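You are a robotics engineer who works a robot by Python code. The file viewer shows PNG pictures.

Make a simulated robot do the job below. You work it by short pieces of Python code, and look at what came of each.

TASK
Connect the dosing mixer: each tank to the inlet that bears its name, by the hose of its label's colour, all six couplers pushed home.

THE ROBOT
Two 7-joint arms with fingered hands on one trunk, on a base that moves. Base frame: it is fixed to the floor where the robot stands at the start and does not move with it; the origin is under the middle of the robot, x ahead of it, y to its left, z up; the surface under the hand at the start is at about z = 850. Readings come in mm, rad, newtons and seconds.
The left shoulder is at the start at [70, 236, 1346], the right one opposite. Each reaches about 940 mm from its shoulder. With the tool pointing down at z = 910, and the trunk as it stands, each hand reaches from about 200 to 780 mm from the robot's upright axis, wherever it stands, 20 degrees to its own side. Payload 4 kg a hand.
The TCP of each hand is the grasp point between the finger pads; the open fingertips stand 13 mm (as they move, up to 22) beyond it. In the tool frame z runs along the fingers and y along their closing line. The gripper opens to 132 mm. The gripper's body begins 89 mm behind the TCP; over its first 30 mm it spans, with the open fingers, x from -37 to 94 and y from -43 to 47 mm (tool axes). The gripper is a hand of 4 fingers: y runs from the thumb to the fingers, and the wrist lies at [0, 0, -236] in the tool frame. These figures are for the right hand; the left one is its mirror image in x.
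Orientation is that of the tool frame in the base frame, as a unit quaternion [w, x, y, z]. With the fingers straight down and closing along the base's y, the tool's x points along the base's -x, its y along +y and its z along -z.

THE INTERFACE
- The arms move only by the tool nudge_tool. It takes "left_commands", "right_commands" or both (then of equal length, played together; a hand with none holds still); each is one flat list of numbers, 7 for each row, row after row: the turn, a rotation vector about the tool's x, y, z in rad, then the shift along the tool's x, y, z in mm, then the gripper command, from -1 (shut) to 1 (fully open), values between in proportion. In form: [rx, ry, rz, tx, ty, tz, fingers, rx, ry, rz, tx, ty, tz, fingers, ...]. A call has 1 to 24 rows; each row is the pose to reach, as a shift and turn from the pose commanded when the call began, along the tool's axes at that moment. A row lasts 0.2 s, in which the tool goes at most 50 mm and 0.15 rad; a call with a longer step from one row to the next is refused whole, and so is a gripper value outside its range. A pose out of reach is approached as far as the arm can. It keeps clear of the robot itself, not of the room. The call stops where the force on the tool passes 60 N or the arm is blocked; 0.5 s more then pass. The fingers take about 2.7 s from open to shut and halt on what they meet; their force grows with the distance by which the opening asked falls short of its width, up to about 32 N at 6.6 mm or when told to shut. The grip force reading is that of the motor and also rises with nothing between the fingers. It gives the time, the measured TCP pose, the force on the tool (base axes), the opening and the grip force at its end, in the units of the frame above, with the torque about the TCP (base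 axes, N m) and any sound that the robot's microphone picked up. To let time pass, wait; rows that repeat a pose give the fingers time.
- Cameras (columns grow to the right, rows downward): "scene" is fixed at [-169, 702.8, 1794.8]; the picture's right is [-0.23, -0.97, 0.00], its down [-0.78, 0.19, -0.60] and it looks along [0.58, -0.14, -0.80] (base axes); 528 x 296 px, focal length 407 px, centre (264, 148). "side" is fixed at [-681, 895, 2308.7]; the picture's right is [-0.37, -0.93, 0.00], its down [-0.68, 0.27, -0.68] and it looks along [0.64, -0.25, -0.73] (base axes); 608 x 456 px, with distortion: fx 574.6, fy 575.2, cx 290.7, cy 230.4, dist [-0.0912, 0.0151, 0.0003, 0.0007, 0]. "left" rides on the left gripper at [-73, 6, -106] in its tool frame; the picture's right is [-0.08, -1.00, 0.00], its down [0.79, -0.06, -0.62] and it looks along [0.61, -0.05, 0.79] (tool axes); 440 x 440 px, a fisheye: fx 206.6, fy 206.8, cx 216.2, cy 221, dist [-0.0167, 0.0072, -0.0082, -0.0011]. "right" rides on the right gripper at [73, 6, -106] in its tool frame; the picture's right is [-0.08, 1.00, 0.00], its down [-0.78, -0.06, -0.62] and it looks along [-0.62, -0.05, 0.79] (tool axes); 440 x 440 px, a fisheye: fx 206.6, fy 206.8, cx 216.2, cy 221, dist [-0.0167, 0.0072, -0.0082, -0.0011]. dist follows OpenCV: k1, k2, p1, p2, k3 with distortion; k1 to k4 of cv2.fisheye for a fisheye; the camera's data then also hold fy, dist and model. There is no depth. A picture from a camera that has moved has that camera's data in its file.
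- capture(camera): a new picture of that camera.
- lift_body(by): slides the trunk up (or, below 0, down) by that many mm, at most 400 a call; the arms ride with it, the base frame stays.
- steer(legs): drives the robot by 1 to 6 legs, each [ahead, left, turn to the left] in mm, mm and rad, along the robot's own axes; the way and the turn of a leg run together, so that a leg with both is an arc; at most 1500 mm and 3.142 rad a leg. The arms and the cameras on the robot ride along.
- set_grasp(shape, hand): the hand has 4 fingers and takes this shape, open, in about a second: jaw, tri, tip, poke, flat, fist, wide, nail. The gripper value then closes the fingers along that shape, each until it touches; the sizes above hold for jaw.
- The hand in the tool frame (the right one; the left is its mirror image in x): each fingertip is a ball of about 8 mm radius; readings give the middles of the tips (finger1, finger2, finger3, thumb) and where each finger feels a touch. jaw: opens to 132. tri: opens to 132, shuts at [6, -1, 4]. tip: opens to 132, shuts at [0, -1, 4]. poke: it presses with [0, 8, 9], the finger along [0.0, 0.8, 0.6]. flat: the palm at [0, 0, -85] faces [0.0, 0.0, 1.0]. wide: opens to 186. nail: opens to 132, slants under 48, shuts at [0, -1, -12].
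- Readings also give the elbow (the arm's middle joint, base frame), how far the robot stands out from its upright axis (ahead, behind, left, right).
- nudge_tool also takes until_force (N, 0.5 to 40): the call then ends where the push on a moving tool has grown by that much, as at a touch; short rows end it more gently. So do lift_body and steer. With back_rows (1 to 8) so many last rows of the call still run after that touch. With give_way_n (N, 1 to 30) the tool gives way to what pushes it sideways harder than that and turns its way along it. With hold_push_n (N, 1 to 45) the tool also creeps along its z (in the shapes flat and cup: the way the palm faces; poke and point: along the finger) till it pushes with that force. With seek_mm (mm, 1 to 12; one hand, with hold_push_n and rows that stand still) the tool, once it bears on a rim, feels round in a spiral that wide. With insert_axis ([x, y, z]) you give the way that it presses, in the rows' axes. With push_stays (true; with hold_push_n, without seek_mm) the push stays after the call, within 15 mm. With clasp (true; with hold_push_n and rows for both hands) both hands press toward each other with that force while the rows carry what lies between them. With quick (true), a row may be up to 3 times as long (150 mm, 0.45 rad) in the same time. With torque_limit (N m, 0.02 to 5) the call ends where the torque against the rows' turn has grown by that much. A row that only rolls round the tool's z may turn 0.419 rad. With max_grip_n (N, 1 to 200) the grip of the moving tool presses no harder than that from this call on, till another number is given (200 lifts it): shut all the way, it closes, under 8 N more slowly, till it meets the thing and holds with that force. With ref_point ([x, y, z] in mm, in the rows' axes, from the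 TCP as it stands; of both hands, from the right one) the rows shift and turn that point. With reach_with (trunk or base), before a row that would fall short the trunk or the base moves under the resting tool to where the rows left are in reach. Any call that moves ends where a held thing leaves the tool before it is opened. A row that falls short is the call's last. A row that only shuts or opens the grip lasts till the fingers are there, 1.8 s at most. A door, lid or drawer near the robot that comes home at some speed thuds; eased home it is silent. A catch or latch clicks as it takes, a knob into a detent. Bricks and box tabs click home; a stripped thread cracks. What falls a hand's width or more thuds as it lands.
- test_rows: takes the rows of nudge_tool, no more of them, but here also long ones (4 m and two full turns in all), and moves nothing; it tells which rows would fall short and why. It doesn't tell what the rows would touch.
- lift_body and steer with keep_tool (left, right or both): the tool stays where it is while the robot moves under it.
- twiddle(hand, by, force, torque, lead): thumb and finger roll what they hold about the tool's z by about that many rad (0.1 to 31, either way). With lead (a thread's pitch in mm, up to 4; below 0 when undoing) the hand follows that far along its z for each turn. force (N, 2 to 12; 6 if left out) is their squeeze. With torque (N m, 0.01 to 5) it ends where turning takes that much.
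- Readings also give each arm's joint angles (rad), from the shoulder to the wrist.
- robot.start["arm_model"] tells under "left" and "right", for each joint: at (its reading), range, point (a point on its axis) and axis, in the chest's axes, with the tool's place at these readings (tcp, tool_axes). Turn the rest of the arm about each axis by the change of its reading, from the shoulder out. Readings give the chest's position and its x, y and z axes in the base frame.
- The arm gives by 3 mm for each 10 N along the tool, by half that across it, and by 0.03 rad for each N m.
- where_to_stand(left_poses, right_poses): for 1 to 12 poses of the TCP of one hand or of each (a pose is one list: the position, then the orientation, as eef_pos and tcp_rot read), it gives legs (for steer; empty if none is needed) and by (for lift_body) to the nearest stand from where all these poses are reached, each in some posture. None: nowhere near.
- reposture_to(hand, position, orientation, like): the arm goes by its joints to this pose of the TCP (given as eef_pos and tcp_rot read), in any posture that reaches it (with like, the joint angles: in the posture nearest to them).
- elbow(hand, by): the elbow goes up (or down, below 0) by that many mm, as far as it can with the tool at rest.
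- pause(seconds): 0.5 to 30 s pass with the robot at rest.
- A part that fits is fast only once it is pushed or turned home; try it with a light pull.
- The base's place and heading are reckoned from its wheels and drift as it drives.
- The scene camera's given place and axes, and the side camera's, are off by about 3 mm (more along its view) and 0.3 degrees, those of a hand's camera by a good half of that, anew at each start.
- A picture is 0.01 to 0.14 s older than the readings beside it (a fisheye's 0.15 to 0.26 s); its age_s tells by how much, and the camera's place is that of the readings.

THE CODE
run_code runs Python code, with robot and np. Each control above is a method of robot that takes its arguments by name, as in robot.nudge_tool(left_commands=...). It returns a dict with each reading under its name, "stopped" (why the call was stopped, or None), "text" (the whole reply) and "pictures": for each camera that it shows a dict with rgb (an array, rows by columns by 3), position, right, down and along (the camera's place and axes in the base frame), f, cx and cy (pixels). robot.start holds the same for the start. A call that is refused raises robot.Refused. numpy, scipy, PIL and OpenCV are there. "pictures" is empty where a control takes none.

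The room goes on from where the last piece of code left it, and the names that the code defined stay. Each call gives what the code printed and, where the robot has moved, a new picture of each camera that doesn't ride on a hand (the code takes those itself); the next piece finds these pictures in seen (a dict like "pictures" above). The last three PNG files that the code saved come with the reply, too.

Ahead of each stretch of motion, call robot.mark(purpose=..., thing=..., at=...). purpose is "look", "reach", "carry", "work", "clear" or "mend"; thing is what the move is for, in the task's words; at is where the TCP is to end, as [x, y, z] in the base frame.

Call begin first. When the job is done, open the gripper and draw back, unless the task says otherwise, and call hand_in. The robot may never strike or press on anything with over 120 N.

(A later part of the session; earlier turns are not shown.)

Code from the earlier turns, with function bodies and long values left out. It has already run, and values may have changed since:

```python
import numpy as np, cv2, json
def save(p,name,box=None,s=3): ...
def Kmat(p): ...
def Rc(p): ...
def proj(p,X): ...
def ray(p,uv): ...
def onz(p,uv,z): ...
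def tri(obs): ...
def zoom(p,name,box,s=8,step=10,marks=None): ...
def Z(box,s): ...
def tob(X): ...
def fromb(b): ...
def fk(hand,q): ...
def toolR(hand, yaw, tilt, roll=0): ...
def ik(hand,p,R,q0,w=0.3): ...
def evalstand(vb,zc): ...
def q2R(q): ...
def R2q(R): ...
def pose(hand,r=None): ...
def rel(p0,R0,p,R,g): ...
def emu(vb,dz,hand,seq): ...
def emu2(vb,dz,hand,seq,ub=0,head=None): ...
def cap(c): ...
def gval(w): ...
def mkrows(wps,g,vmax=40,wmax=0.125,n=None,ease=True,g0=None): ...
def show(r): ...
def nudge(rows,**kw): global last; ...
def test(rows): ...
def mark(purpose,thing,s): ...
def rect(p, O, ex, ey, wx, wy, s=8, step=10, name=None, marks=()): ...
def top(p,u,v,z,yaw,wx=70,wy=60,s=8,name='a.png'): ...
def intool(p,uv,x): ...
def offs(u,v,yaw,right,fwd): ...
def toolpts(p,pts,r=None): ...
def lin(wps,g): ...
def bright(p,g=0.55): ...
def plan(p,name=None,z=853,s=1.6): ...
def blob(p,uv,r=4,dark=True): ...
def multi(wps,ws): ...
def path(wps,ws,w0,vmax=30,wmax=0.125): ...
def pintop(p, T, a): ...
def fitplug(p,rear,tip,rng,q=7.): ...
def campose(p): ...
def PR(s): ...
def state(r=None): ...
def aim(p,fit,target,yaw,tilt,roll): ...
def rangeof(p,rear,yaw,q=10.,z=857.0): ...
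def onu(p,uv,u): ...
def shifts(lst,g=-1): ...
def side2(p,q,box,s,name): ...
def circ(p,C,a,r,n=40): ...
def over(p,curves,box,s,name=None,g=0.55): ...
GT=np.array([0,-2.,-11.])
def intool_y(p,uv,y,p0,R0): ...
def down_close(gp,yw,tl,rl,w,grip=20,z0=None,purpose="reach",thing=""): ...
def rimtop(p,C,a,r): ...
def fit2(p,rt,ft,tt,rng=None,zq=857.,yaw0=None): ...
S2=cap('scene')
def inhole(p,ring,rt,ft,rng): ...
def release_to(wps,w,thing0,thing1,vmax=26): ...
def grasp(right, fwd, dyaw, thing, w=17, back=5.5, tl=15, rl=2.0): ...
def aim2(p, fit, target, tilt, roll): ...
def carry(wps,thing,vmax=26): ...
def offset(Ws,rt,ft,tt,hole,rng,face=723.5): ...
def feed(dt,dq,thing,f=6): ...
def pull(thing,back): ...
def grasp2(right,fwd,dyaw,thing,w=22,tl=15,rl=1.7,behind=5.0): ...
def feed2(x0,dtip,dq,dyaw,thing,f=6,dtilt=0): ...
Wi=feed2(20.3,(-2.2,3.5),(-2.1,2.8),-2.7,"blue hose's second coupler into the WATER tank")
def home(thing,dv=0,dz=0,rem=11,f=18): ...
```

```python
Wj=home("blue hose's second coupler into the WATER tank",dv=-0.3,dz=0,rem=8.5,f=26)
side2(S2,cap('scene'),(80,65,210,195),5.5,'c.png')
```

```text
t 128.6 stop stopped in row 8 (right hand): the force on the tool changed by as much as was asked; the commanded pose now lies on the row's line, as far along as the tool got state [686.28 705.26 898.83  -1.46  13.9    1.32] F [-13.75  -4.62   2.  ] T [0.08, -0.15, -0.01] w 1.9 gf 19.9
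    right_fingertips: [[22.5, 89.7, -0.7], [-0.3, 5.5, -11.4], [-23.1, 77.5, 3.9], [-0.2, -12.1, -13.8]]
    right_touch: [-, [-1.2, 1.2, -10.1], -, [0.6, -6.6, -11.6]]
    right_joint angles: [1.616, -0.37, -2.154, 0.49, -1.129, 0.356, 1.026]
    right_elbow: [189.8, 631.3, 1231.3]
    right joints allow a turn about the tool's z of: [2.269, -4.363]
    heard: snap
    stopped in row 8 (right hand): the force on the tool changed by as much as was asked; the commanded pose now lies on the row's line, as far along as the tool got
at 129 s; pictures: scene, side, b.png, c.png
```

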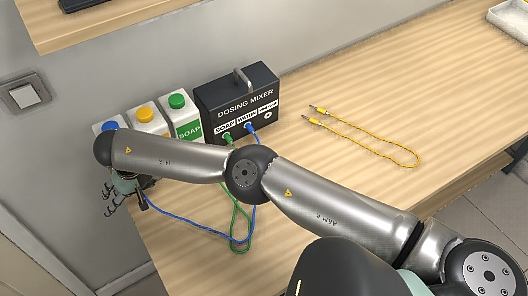

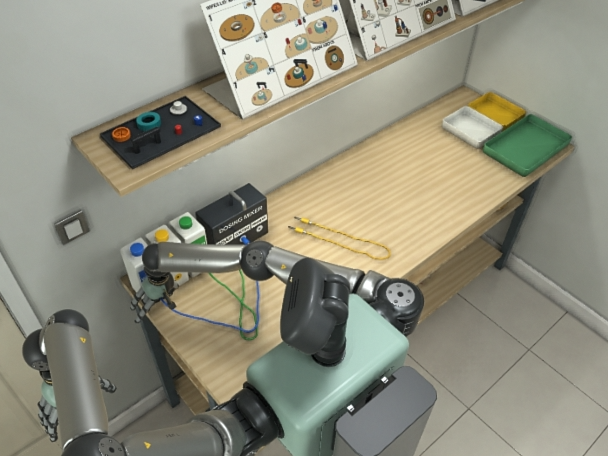

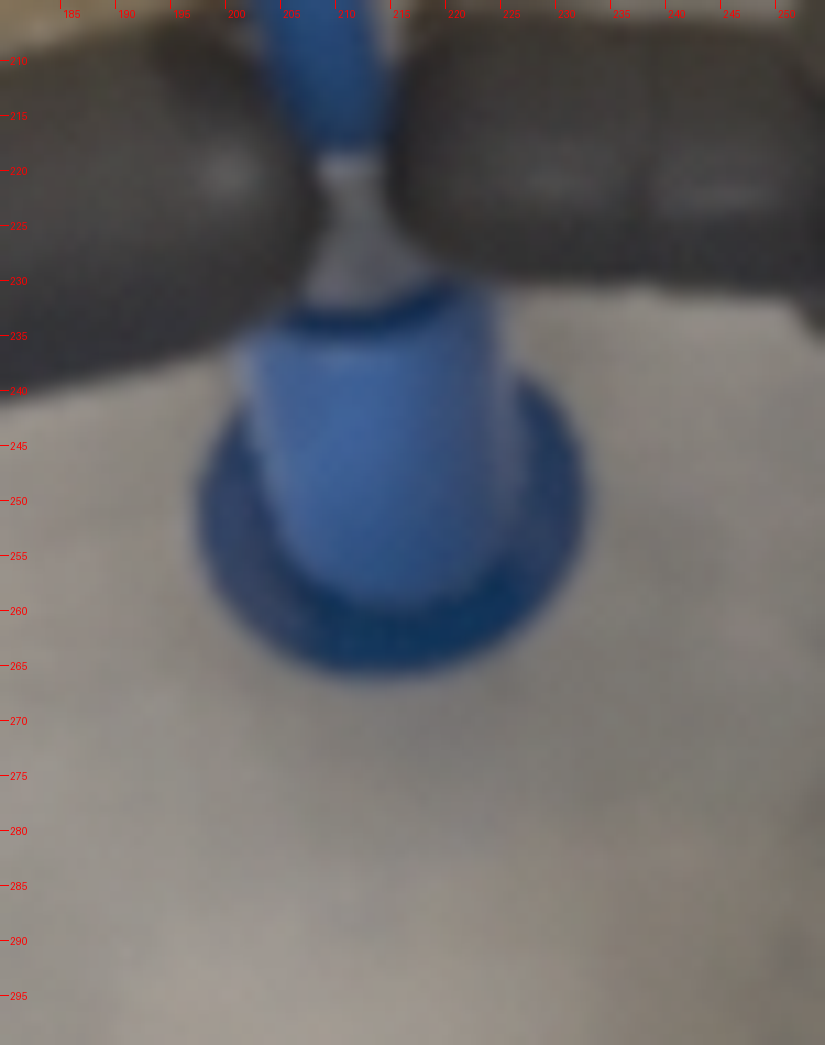

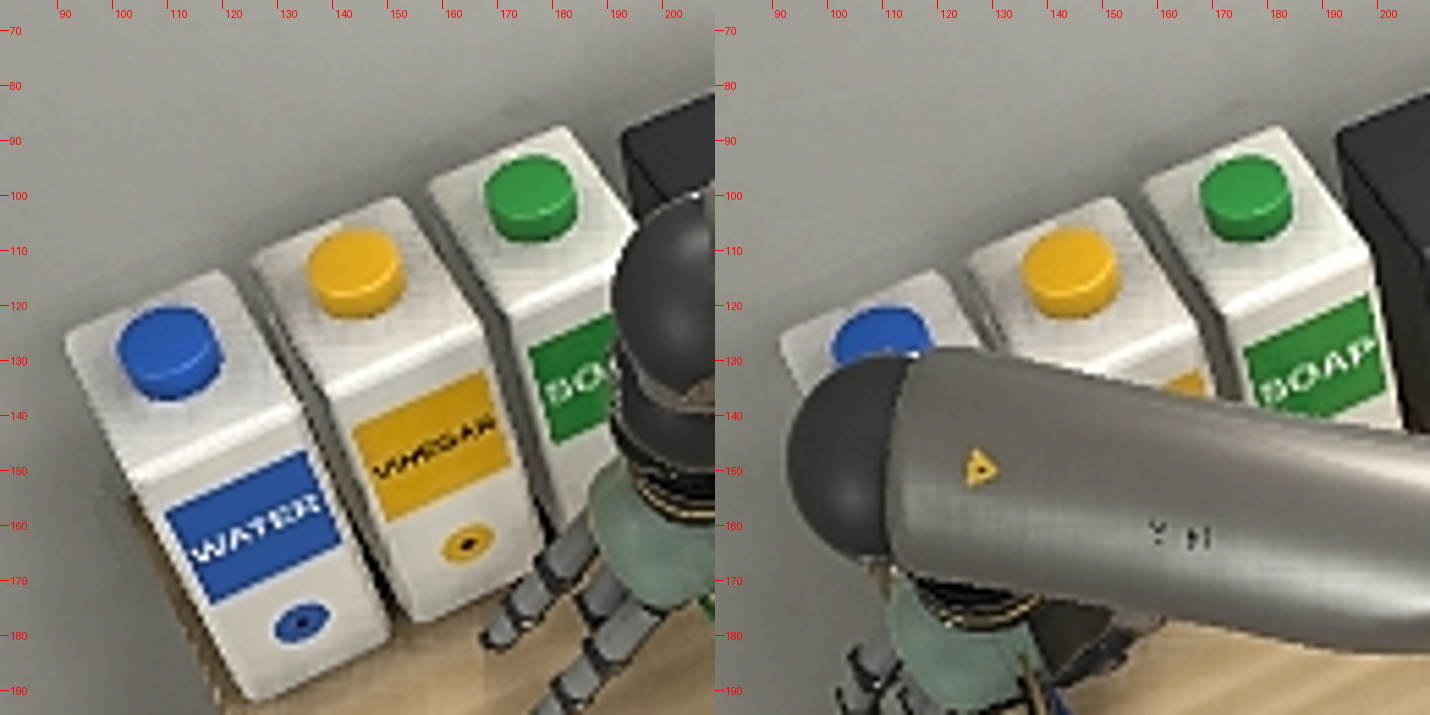

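```python
Wk=pull("blue hose's second coupler",8.8)
```

```text
t 129.9 stop None state [685.91 702.05 900.79  -1.41  14.73   1.42] F [ 5.69 -0.62  0.5 ] T [-0.02, 0.07, 0.02] w 0.0 gf 19.9
    right_mean force: [4.25, 1.79, 0.55]
    right_fingertips: [[22.5, 89.7, -0.7], [-0.3, 5.9, -9.5], [-23.5, 76.6, 3.5], [-0.2, -12.1, -13.8]]
    right_touch: [-, [-0.9, 1.3, -9.9], -, [-0.1, -5.7, -11.2]]
    right_joint angles: [1.642, -0.298, -2.07, 0.63, -1.134, 0.246, 1.061]
    right_elbow: [203.5, 612.3, 1243.4]
    right joints allow a turn about the tool's z of: [2.443, -4.538]
at 130 s; pictures: scene, side, b.png, a.png
```

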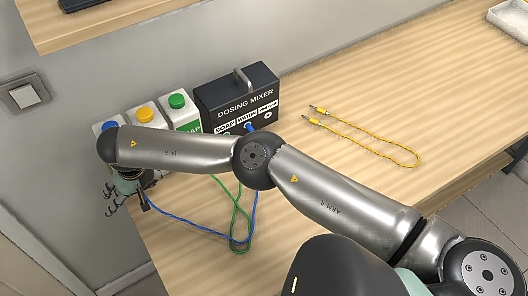

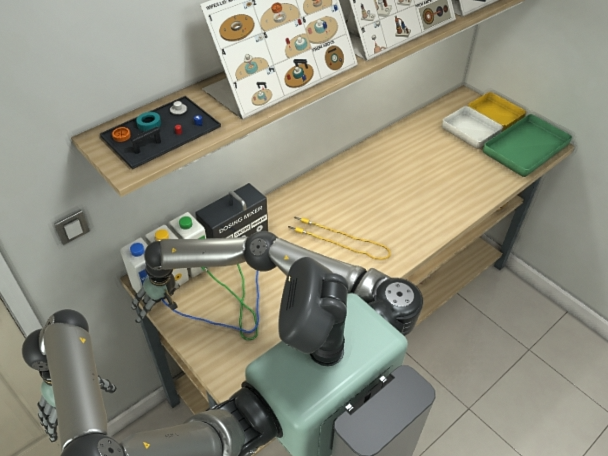

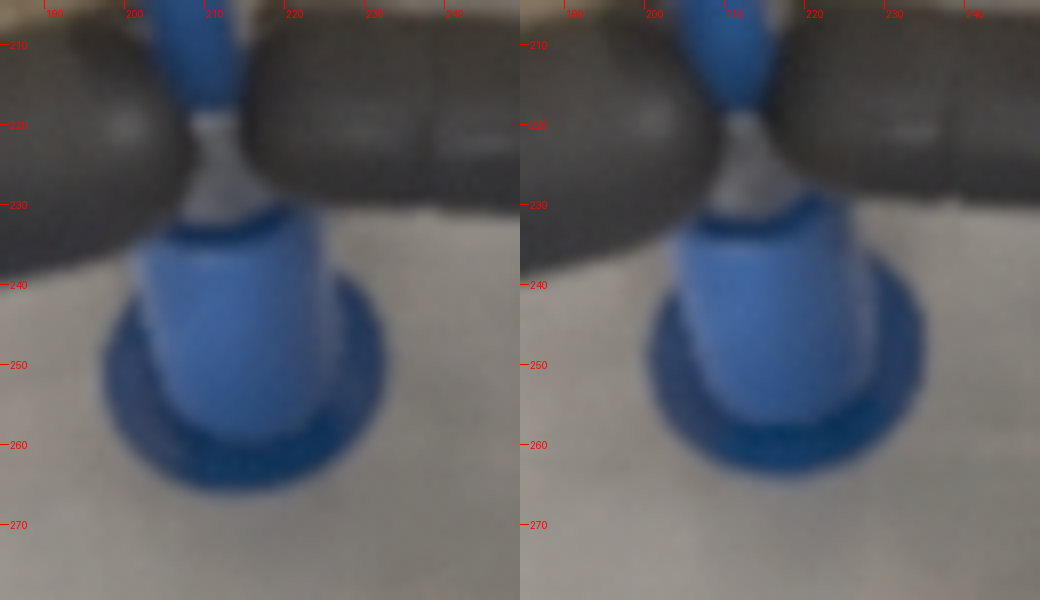

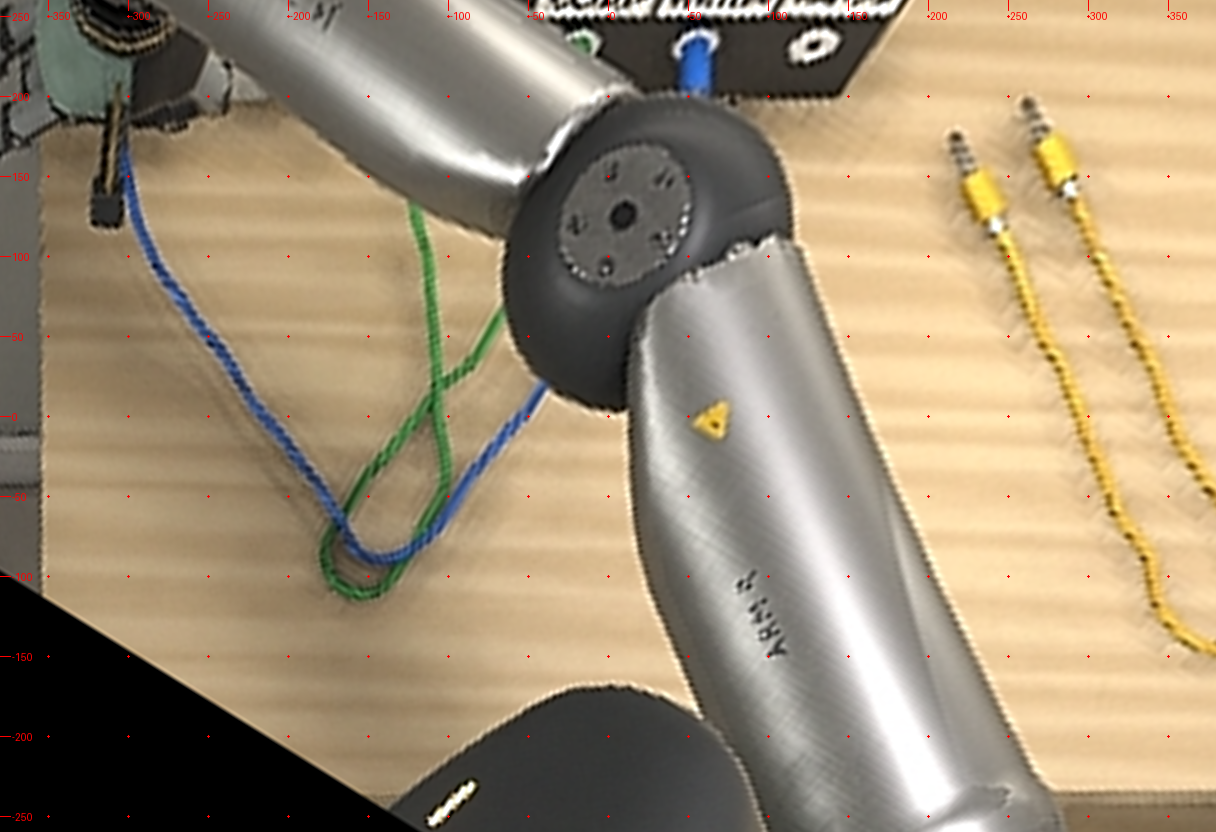

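```python
hov=(638,154.5,884,25,15,1.7)
Wh=release_to([(676,702,926,-1,15,1.5),(625,570,962,3,15,1.5),(612,300,958,14,15,1.5),(633,168,915,24,15,1.7),hov],17,"blue hose's second coupler","yellow hose's first coupler",vmax=36)
```

```text
t 132.6 stop None state [683.81 702.11 902.5   -1.41  14.29   1.6 ] F [ 0.44 -0.25 -1.3 ] T [-0.02, 0.0, -0.01] w 17.4 gf 0.1
    right_mean force: [0.54, 0.22, 0.06]
    right_fingertips: [[23.0, 102.0, -12.4], [0.2, 16.8, -10.6], [-22.9, 103.5, -11.9], [-0.5, -17.7, -12.5]]
    right_joint angles: [1.641, -0.302, -2.073, 0.613, -1.14, 0.265, 1.051]
    right_elbow: [203.3, 616.5, 1244.1]
    right joints allow a turn about the tool's z of: [2.443, -4.538]
21
every row is in reach
right fingertips at the last pose, as now bent (base frame): [[469.0, 407.0, 880.0], [544.0, 361.0, 882.0], [501.0, 438.0, 892.0], [568.0, 336.0, 882.0]]
t 137.8 stop None state [637.83 154.7  881.56  25.11  15.12   1.66] F [-0.69 -0.82 -0.5 ] T [-0.01, 0.02, 0.0] w 17.4 gf 0.1
    right_fingertips: [[23.0, 102.0, -12.4], [0.2, 16.8, -10.6], [-22.9, 103.5, -11.9], [-0.5, -17.7, -12.5]]
    right_joint angles: [1.756, 0.932, -2.136, 1.175, -0.951, 0.323, -0.099]
    right_elbow: [236.4, 210.7, 1260.1]
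    right joints allow a turn about the tool's z of: [3.316, -2.967]
camera-based G: right 0.3 fwd 1.3 dz -0.4
at 138 s; pictures: scene, side, a.png, b.png
```

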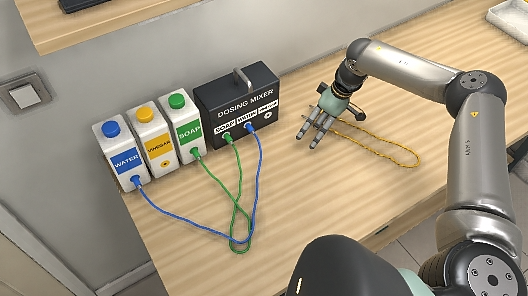

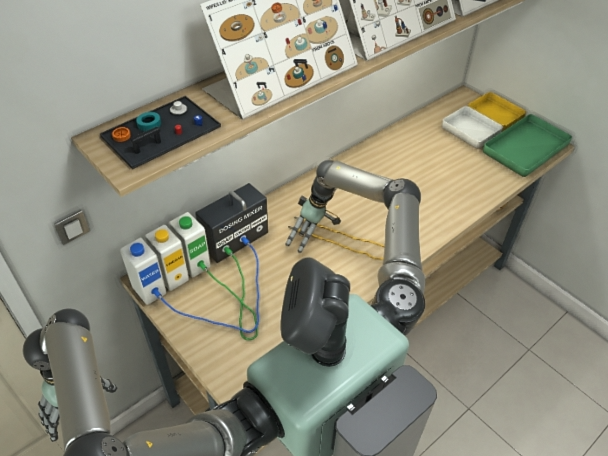

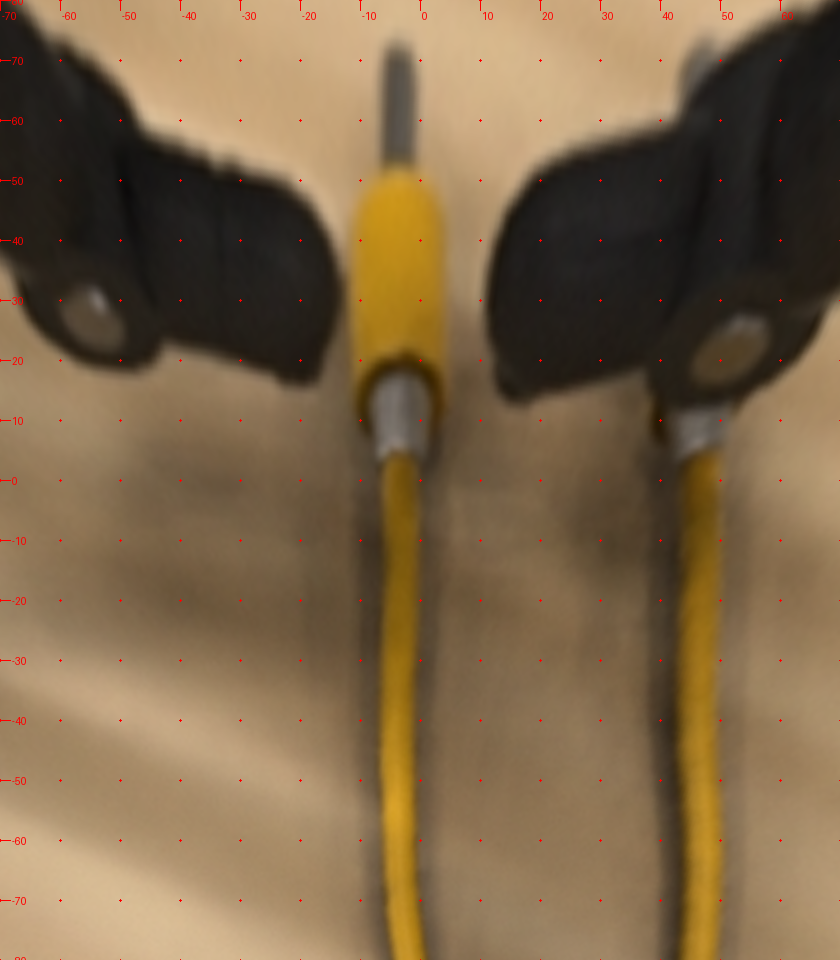

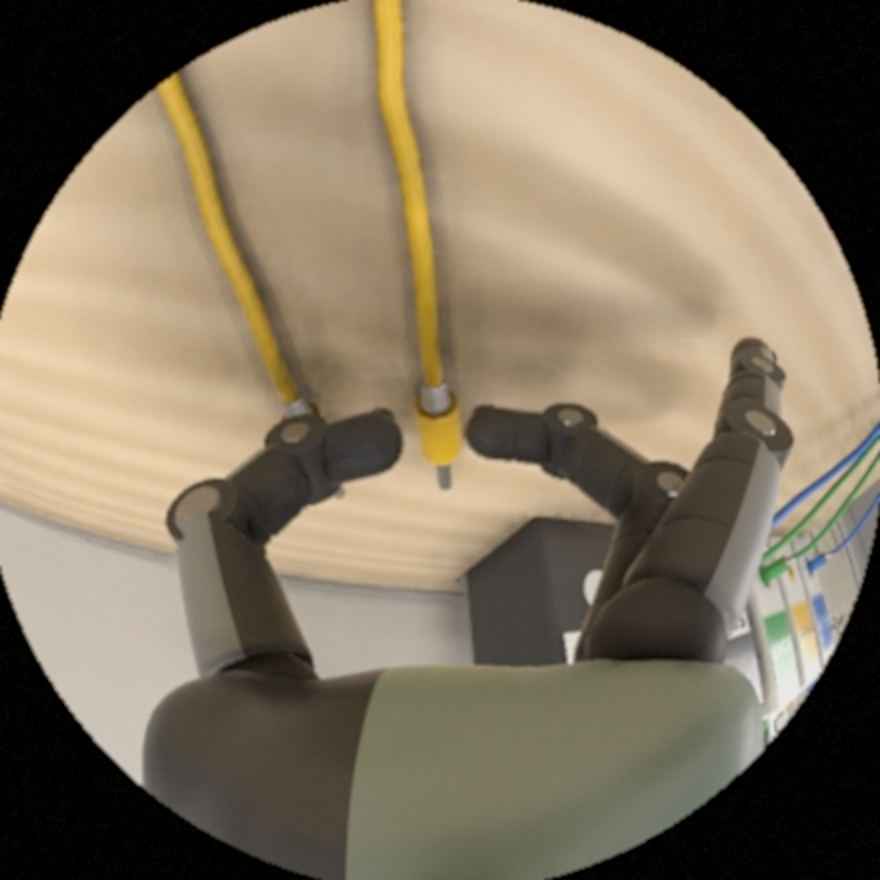

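```python
Wg=grasp(-3.7,13.0,0.5,"yellow hose's first coupler")
```

```text
t 140.2 stop stopped in row 9 (right hand): the force on the tool changed by as much as was asked; the commanded pose now lies on the row's line, as far along as the tool got state [639.18 158.75 859.85  25.68  14.95   2.03] F [ 0.1  -0.35  0.6 ] T [-0.02, 0.0, -0.01] w 17.5 gf 0.1
    right_fingertips: [[23.1, 102.9, -12.2], [0.2, 16.8, -10.6], [-22.9, 103.5, -11.9], [-0.3, -18.0, -13.3]]
    right_touch: [-, -, -, [6.2, -12.0, -3.8]]
    right_joint angles: [1.698, 0.908, -2.129, 1.134, -0.916, 0.332, -0.106]
    right_elbow: [240.0, 220.0, 1248.0]
    right joints allow a turn about the tool's z of: [3.491, -3.142]
    stopped in row 9 (right hand): the force on the tool changed by as much as was asked; the commanded pose now lies on the row's line, as far along as the tool got
t 141.0 stop None state [643.72 162.95 858.56  25.66  14.91   1.93] F [-1.48 -1.62  5.5 ] T [-0.06, -0.03, -0.05] w 18.5 gf 0.0
    right_fingertips: [[23.1, 102.9, -12.2], [0.2, 16.8, -10.6], [-22.9, 103.5, -11.9], [-0.3, -18.0, -13.3]]
    right_touch: [-, -, -, [4.9, -15.8, -4.2]]
    right_joint angles: [1.693, 0.892, -2.128, 1.122, -0.916, 0.335, -0.103]
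    right_elbow: [244.4, 224.2, 1247.8]
    right joints allow a turn about the tool's z of: [3.491, -3.142]
t 143.4 stop None state [642.97 162.89 858.73  25.61  14.84   2.71] F [-0.73  1.29  4.1 ] T [0.19, 0.27, 0.04] w 4.0 gf 19.7
    right_mean force: [-1.07, 0.47, 4.83]
    right_fingertips: [[23.0, 100.3, -10.3], [-0.1, 7.3, -11.7], [-21.5, 84.9, 0.8], [-0.2, -12.1, -14.7]]
    right_touch: [[25.2, 100.1, -4.9], [-1.0, 3.2, -11.2], [-21.2, 84.8, 7.0], [-1.5, -5.5, -11.9]]
    right_joint angles: [1.688, 0.888, -2.126, 1.107, -0.92, 0.358, -0.11]
    right_elbow: [244.9, 225.2, 1246.0]
    right joints allow a turn about the tool's z of: [3.491, -3.142]
at 143 s; pictures: scene, side, a.png, b.png
```

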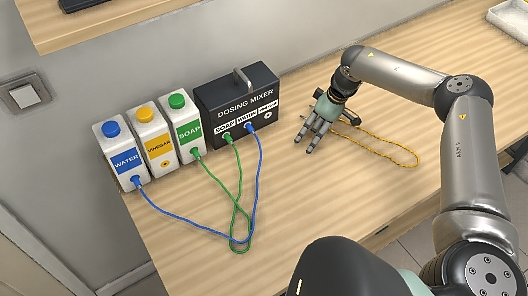

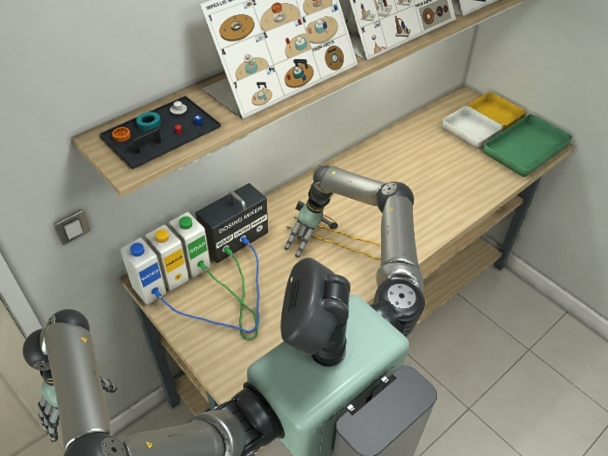

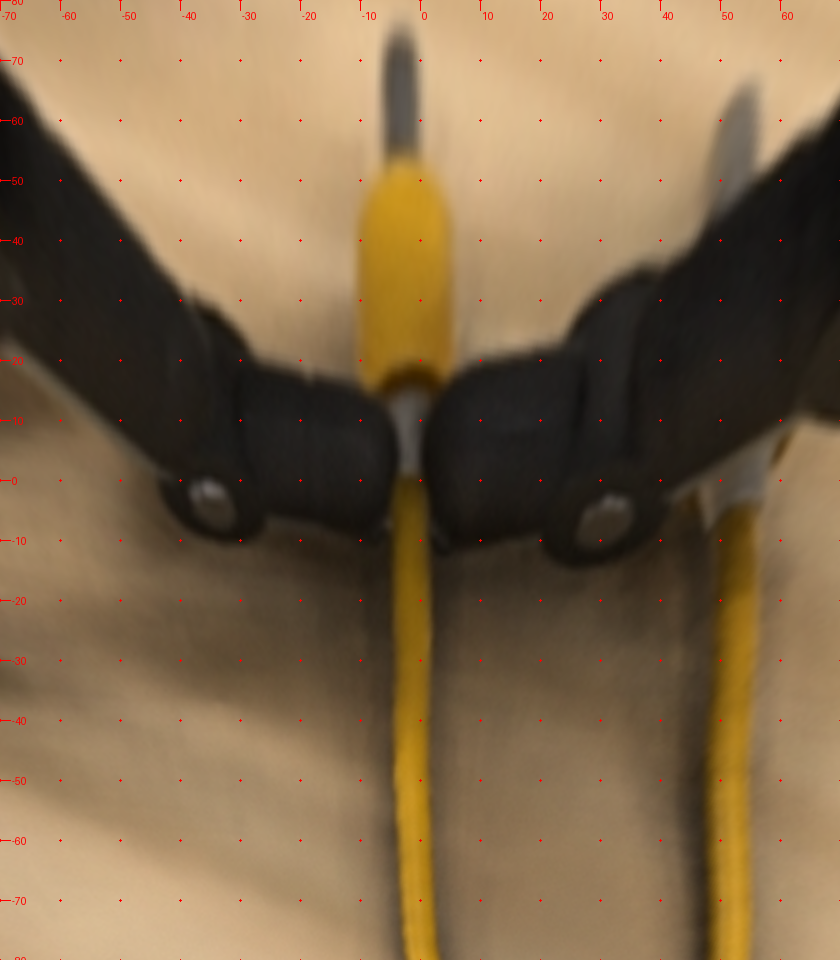

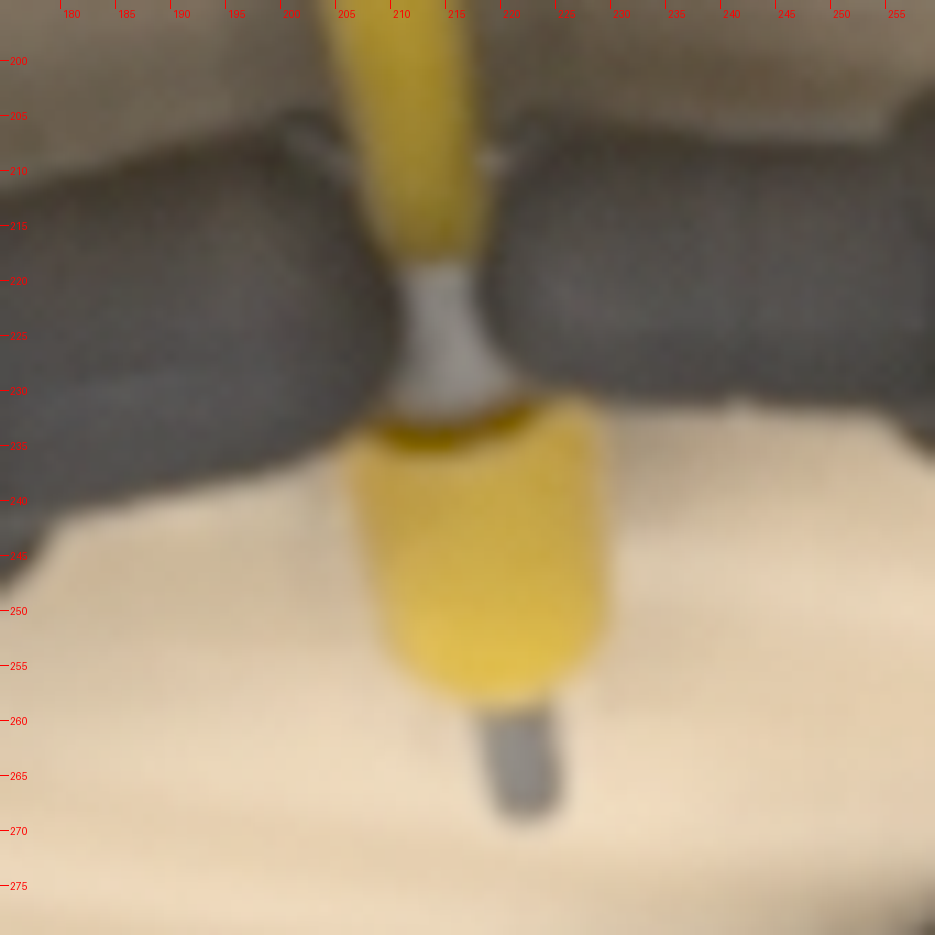

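```python
fg=fit2(Wg,np.array([215.8,235.7]),np.array([219.8,259.0]),np.array([222.5,269.4]));print(fg)
so=aim2(Wg,fg,(707,293,899.5),14.5,25);print(so);s=state()
Ws=carry([(s[0]-2,s[1]+1,880,s[3],15,4),(632,225,908,12,15,17),(635,283,904,1,14.5,24),so],"yellow hose's first coupler to the VINEGAR inlet",vmax=22)
```

```text
{'Q': array([644.97, 164.64, 856.36]), 'tip': array([701.32, 193.86, 858.29]), 'yaw': 27.41, 'pitch': 1.74, 'rng': 123.30731667962625, 'res': array([-0.1,  0. ,  0.4, -0.1, -0.3,  0.1,  0. ]), 'px': array([212.66, 220.06])}
coupler pitch there 2.0
(640.7768777084954, 292.34682004647567, 898.8230545691104, -1.044341018926835, 14.5, 25.0)
9
every row is in reach
right fingertips at the last pose, as now bent (base frame): [[467.0, 562.0, 931.0], [514.0, 486.0, 900.0], [516.0, 563.0, 926.0], [519.0, 468.0, 894.0]]
t 145.8 stop None state [640.51 292.92 893.45  -0.69  15.1   24.32] F [0.47 0.16 0.8 ] T [-0.01, 0.04, -0.01] w 2.8 gf 8.8
    right_fingertips: [[23.5, 86.3, 0.7], [-0.4, 8.6, -11.1], [-23.6, 88.1, -0.8], [0.9, -11.8, -13.3]]
    right_touch: [-, [-0.5, 3.1, -10.4], -, [0.3, -5.0, -11.2]]
    right_joint angles: [1.628, 0.972, -1.871, 1.389, -0.885, 0.323, 0.579]
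    right_elbow: [229.8, 202.8, 1231.0]
    right joints allow a turn about the tool's z of: [2.618, -3.84]
at 146 s; pictures: scene, side, b.png, a.png
```

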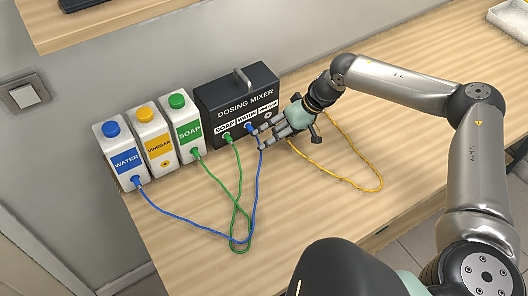

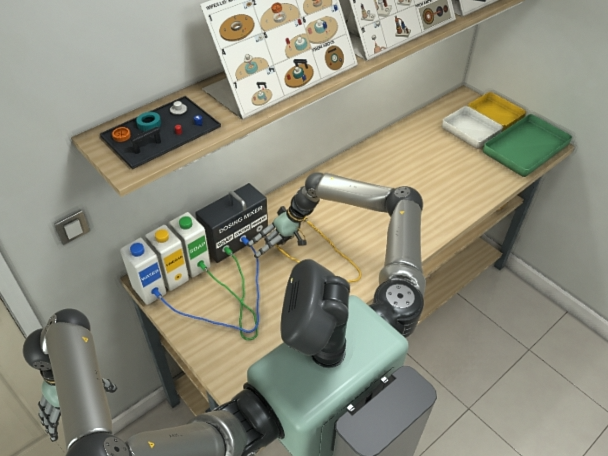

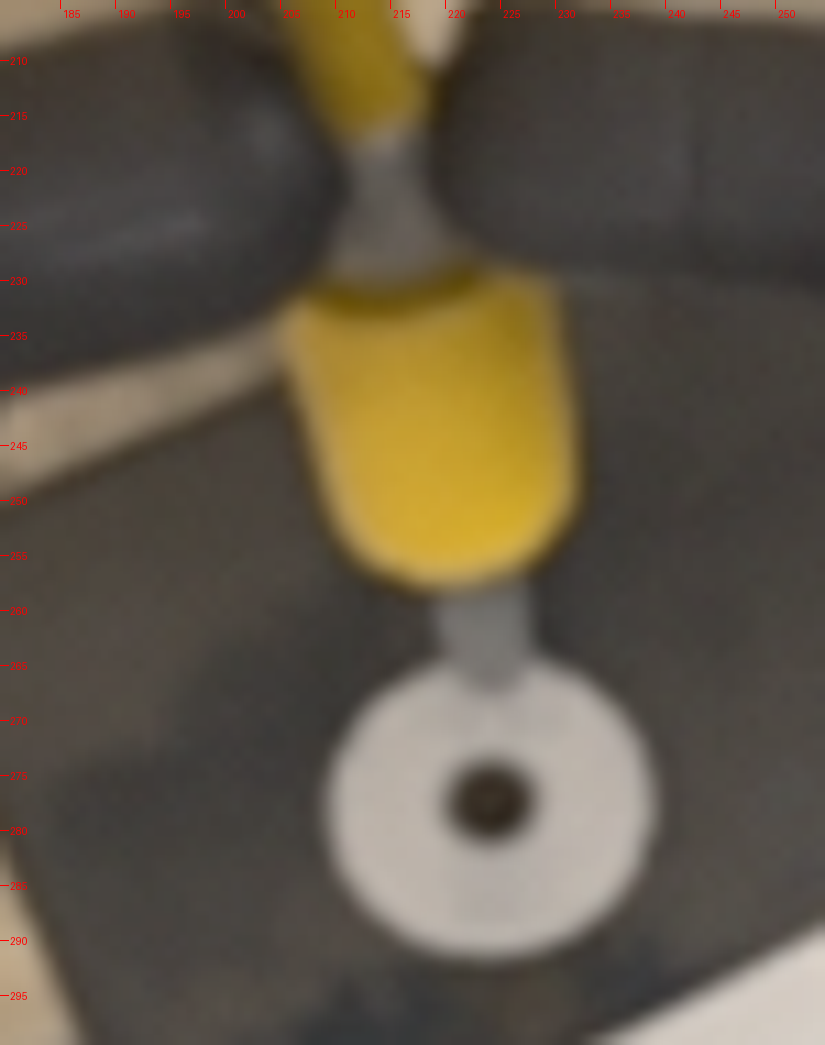

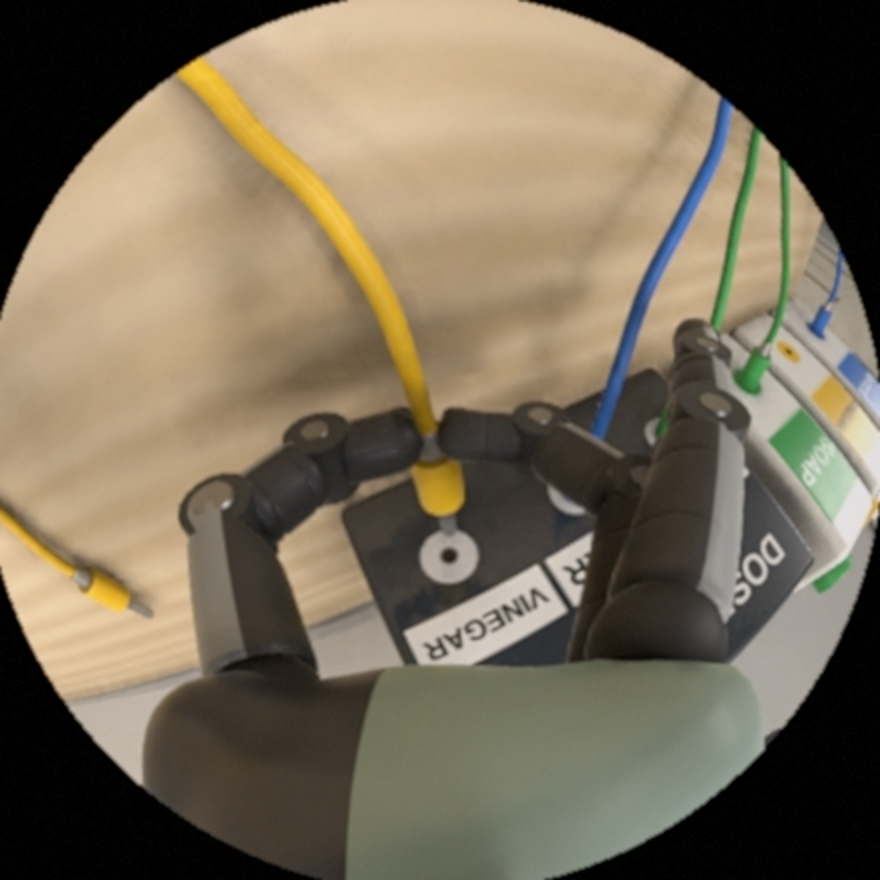

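```python
dt,dq=offset(Ws,(215.7,233.6),(220.8,257.8),(224.5,267.7),(224.2,277.5),119.3)
print(tob(campose(Ws)[0]+campose(Ws)[1]@GT))
```

```text
{'Q': array([638.78, 291.69, 894.13]), 'tip': array([702.17, 293.97, 897.03]), 'yaw': 2.06, 'pitch': 2.61, 'rng': 119.3, 'res': array([-0.2,  0.2,  0.6, -0.4, -0.4,  0.3]), 'px': array([211.54, 217.75])}
port [723.5  292.33 899.35] port-tip [21.33 -1.64  2.33] port-Q [84.72  0.64  5.22]
[640.06 291.84 894.59]
at 146 s; pictures: a.png
```

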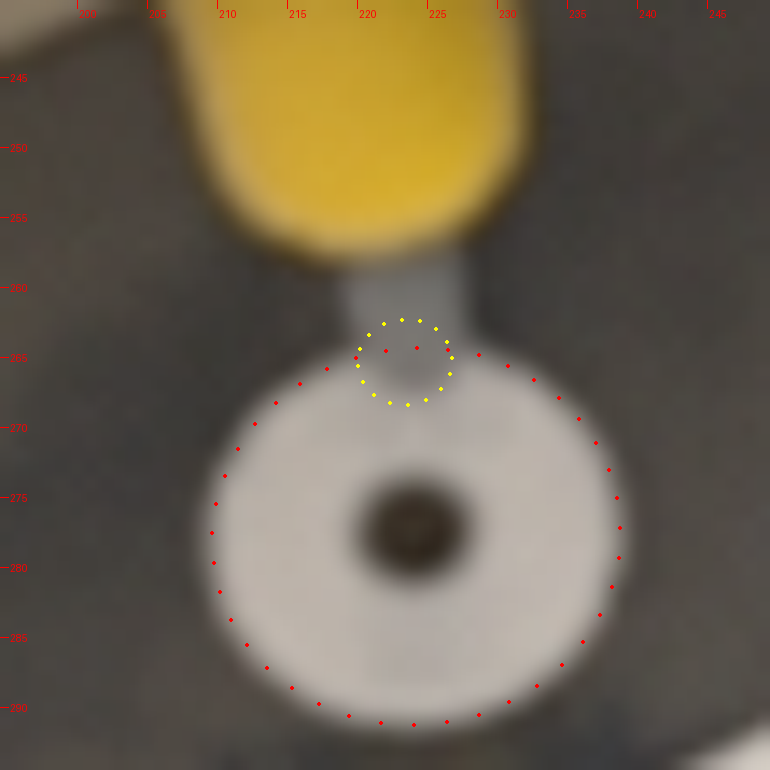

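```python
Wi=feed2(21.3,(-0.8,3.0),(0.3,5.4),-1.0,"yellow hose's first coupler into the VINEGAR inlet",f=7)
```

```text
t 148.8 stop stopped in row 12 (right hand): the force on the tool changed by as much as was asked; the commanded pose now lies on the row's line, as far along as the tool got state [676.46 291.83 900.19  -1.92  14.45  24.27] F [ 0.32 -0.95 -1.7 ] T [0.0, 0.06, -0.01] w 1.6 gf 19.7
    right_fingertips: [[23.5, 86.3, 0.7], [-0.4, 8.6, -11.1], [-23.6, 88.1, -0.8], [0.9, -11.8, -13.3]]
    right_touch: [-, [-1.4, 2.8, -10.5], -, [-1.4, -4.7, -10.6]]
    right_joint angles: [1.625, 0.862, -1.869, 1.206, -0.913, 0.393, 0.552]
    right_elbow: [249.2, 236.9, 1233.4]
    right joints allow a turn about the tool's z of: [2.793, -3.84]
    stopped in row 12 (right hand): the force on the tool changed by as much as was asked; the commanded pose now lies on the row's line, as far along as the tool got
advanced 35.9, inserted about 14.6
at 149 s; pictures: scene, side, b.png
```

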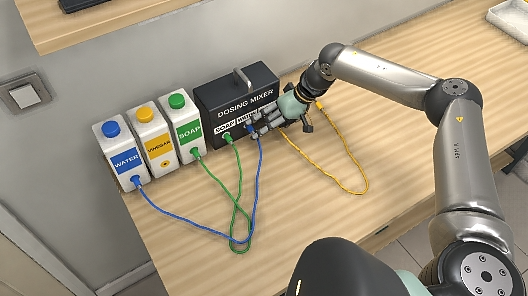

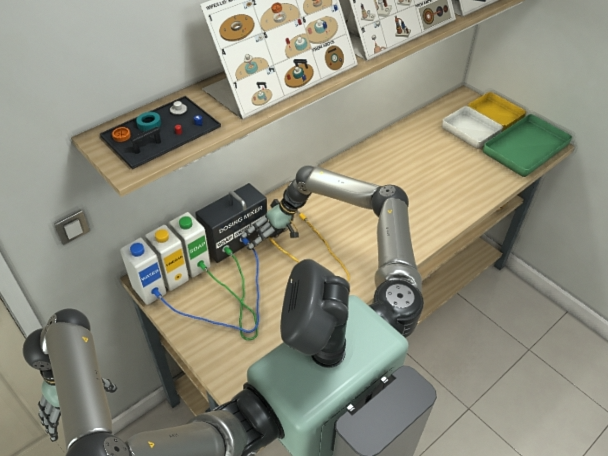

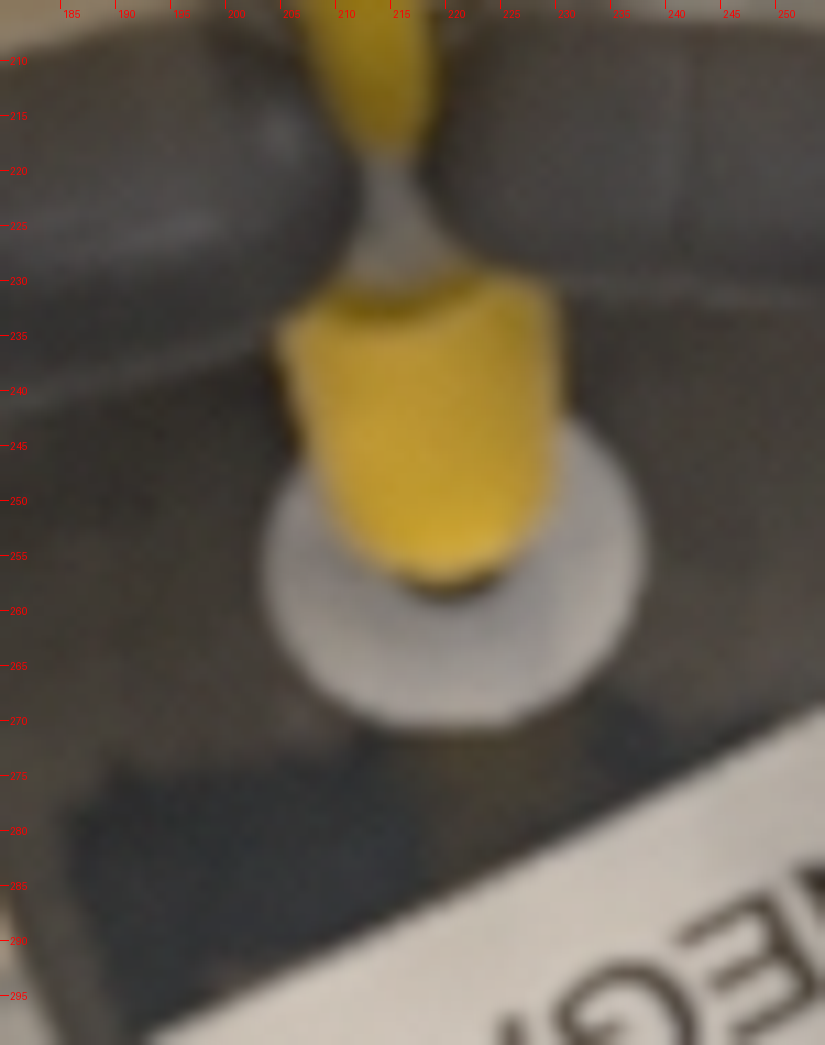

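```python
Wj=home("yellow hose's first coupler into the VINEGAR inlet",dv=-0.2,dz=-0.4,rem=11.5,f=26)
```

```text
t 151.4 stop stopped in row 9 (right hand): the force on the tool changed by as much as was asked; the commanded pose now lies on the row's line, as far along as the tool got state [688.   291.01 899.75  -1.85  14.53  24.62] F [-6.39  0.11 -0.5 ] T [0.02, -0.02, 0.03] w 2.3 gf 20.0
    right_fingertips: [[23.2, 78.0, 4.2], [-0.8, 7.6, -11.8], [-23.2, 83.5, 2.2], [0.2, -11.5, -12.4]]
    right_touch: [-, [-1.0, 2.7, -10.6], [-30.2, 83.6, 3.4], [-1.9, -4.5, -8.3]]
    right_joint angles: [1.611, 0.82, -1.869, 1.127, -0.913, 0.422, 0.527]
    right_elbow: [256.1, 250.1, 1228.3]
    right joints allow a turn about the tool's z of: [2.793, -3.84]
    heard: snap
    stopped in row 9 (right hand): the force on the tool changed by as much as was asked; the commanded pose now lies on the row's line, as far along as the tool got
at 151 s; pictures: scene, side, b.png
```

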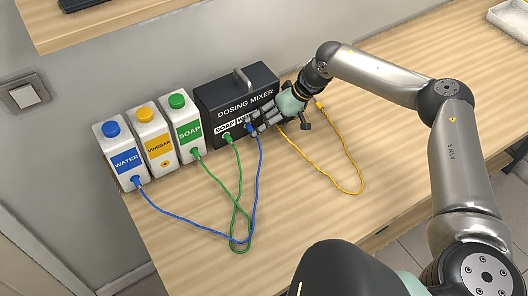

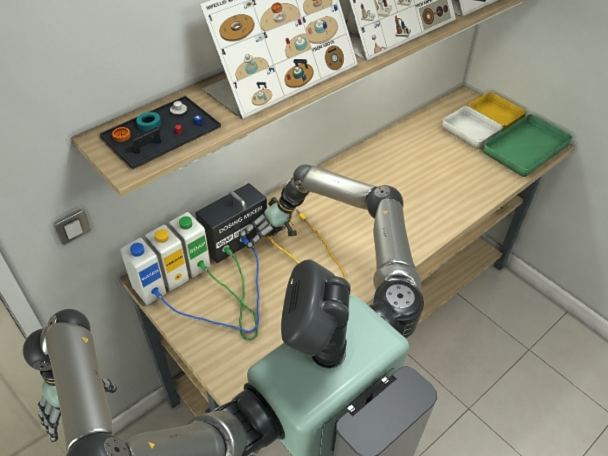

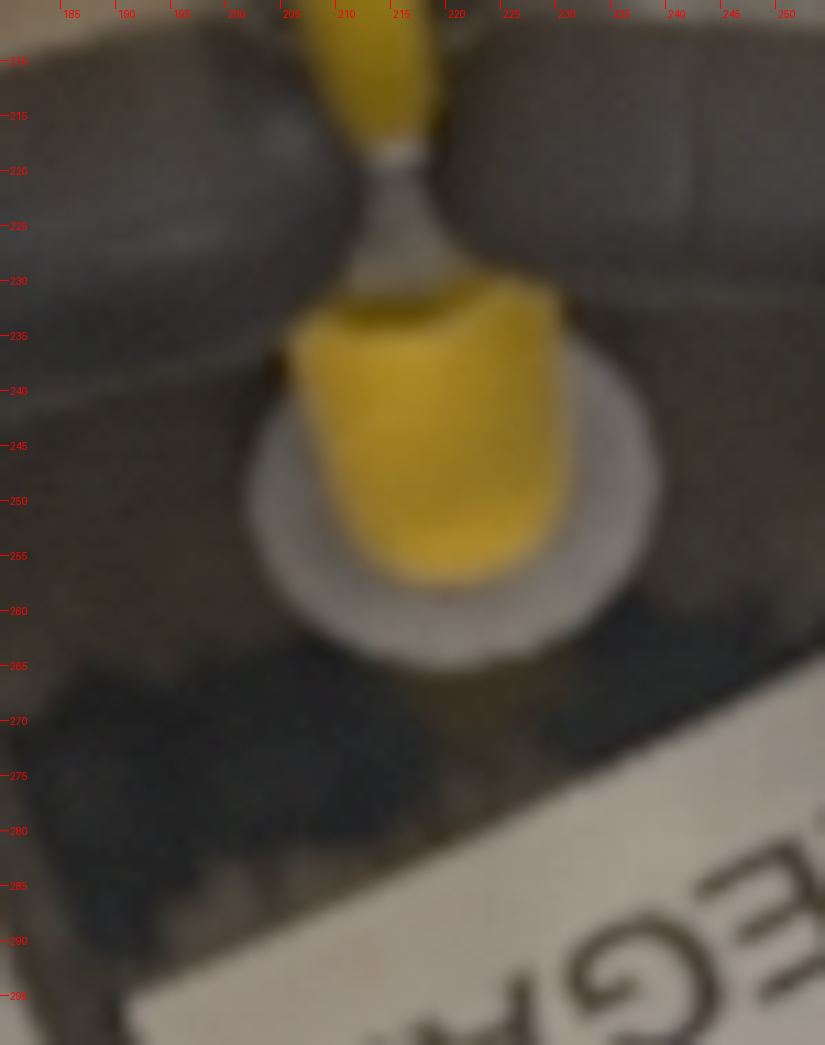

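```python
Wk=pull("yellow hose's first coupler",5.4)
Sn=cap('scene');rect(Sn,(560,180,855),(0,-1,0),(1,0,0),220,220,2.5,50,name='a.png')
save(bright(Wk,.8),'c.png',None,2)
```

```text
t 152.8 stop None state [687.95 292.21 901.05  -1.62  15.23  24.27] F [ 4.62 -0.68 -1.4 ] T [0.0, 0.08, 0.05] w 1.2 gf 20.3
    right_mean force: [3.89, 0.18, -0.55]
    right_fingertips: [[23.3, 77.3, 3.9], [0.1, 8.6, -11.6], [-23.2, 83.5, 2.2], [0.2, -11.5, -12.4]]
    right_touch: [-, [-0.4, 3.1, -11.0], -, [-1.8, -4.9, -11.1]]
    right_joint angles: [1.616, 0.836, -1.862, 1.159, -0.913, 0.4, 0.534]
    right_elbow: [249.8, 245.7, 1230.4]
    right joints allow a turn about the tool's z of: [2.793, -3.84]
at 153 s; pictures: scene, side, b.png, a.png, c.png
```

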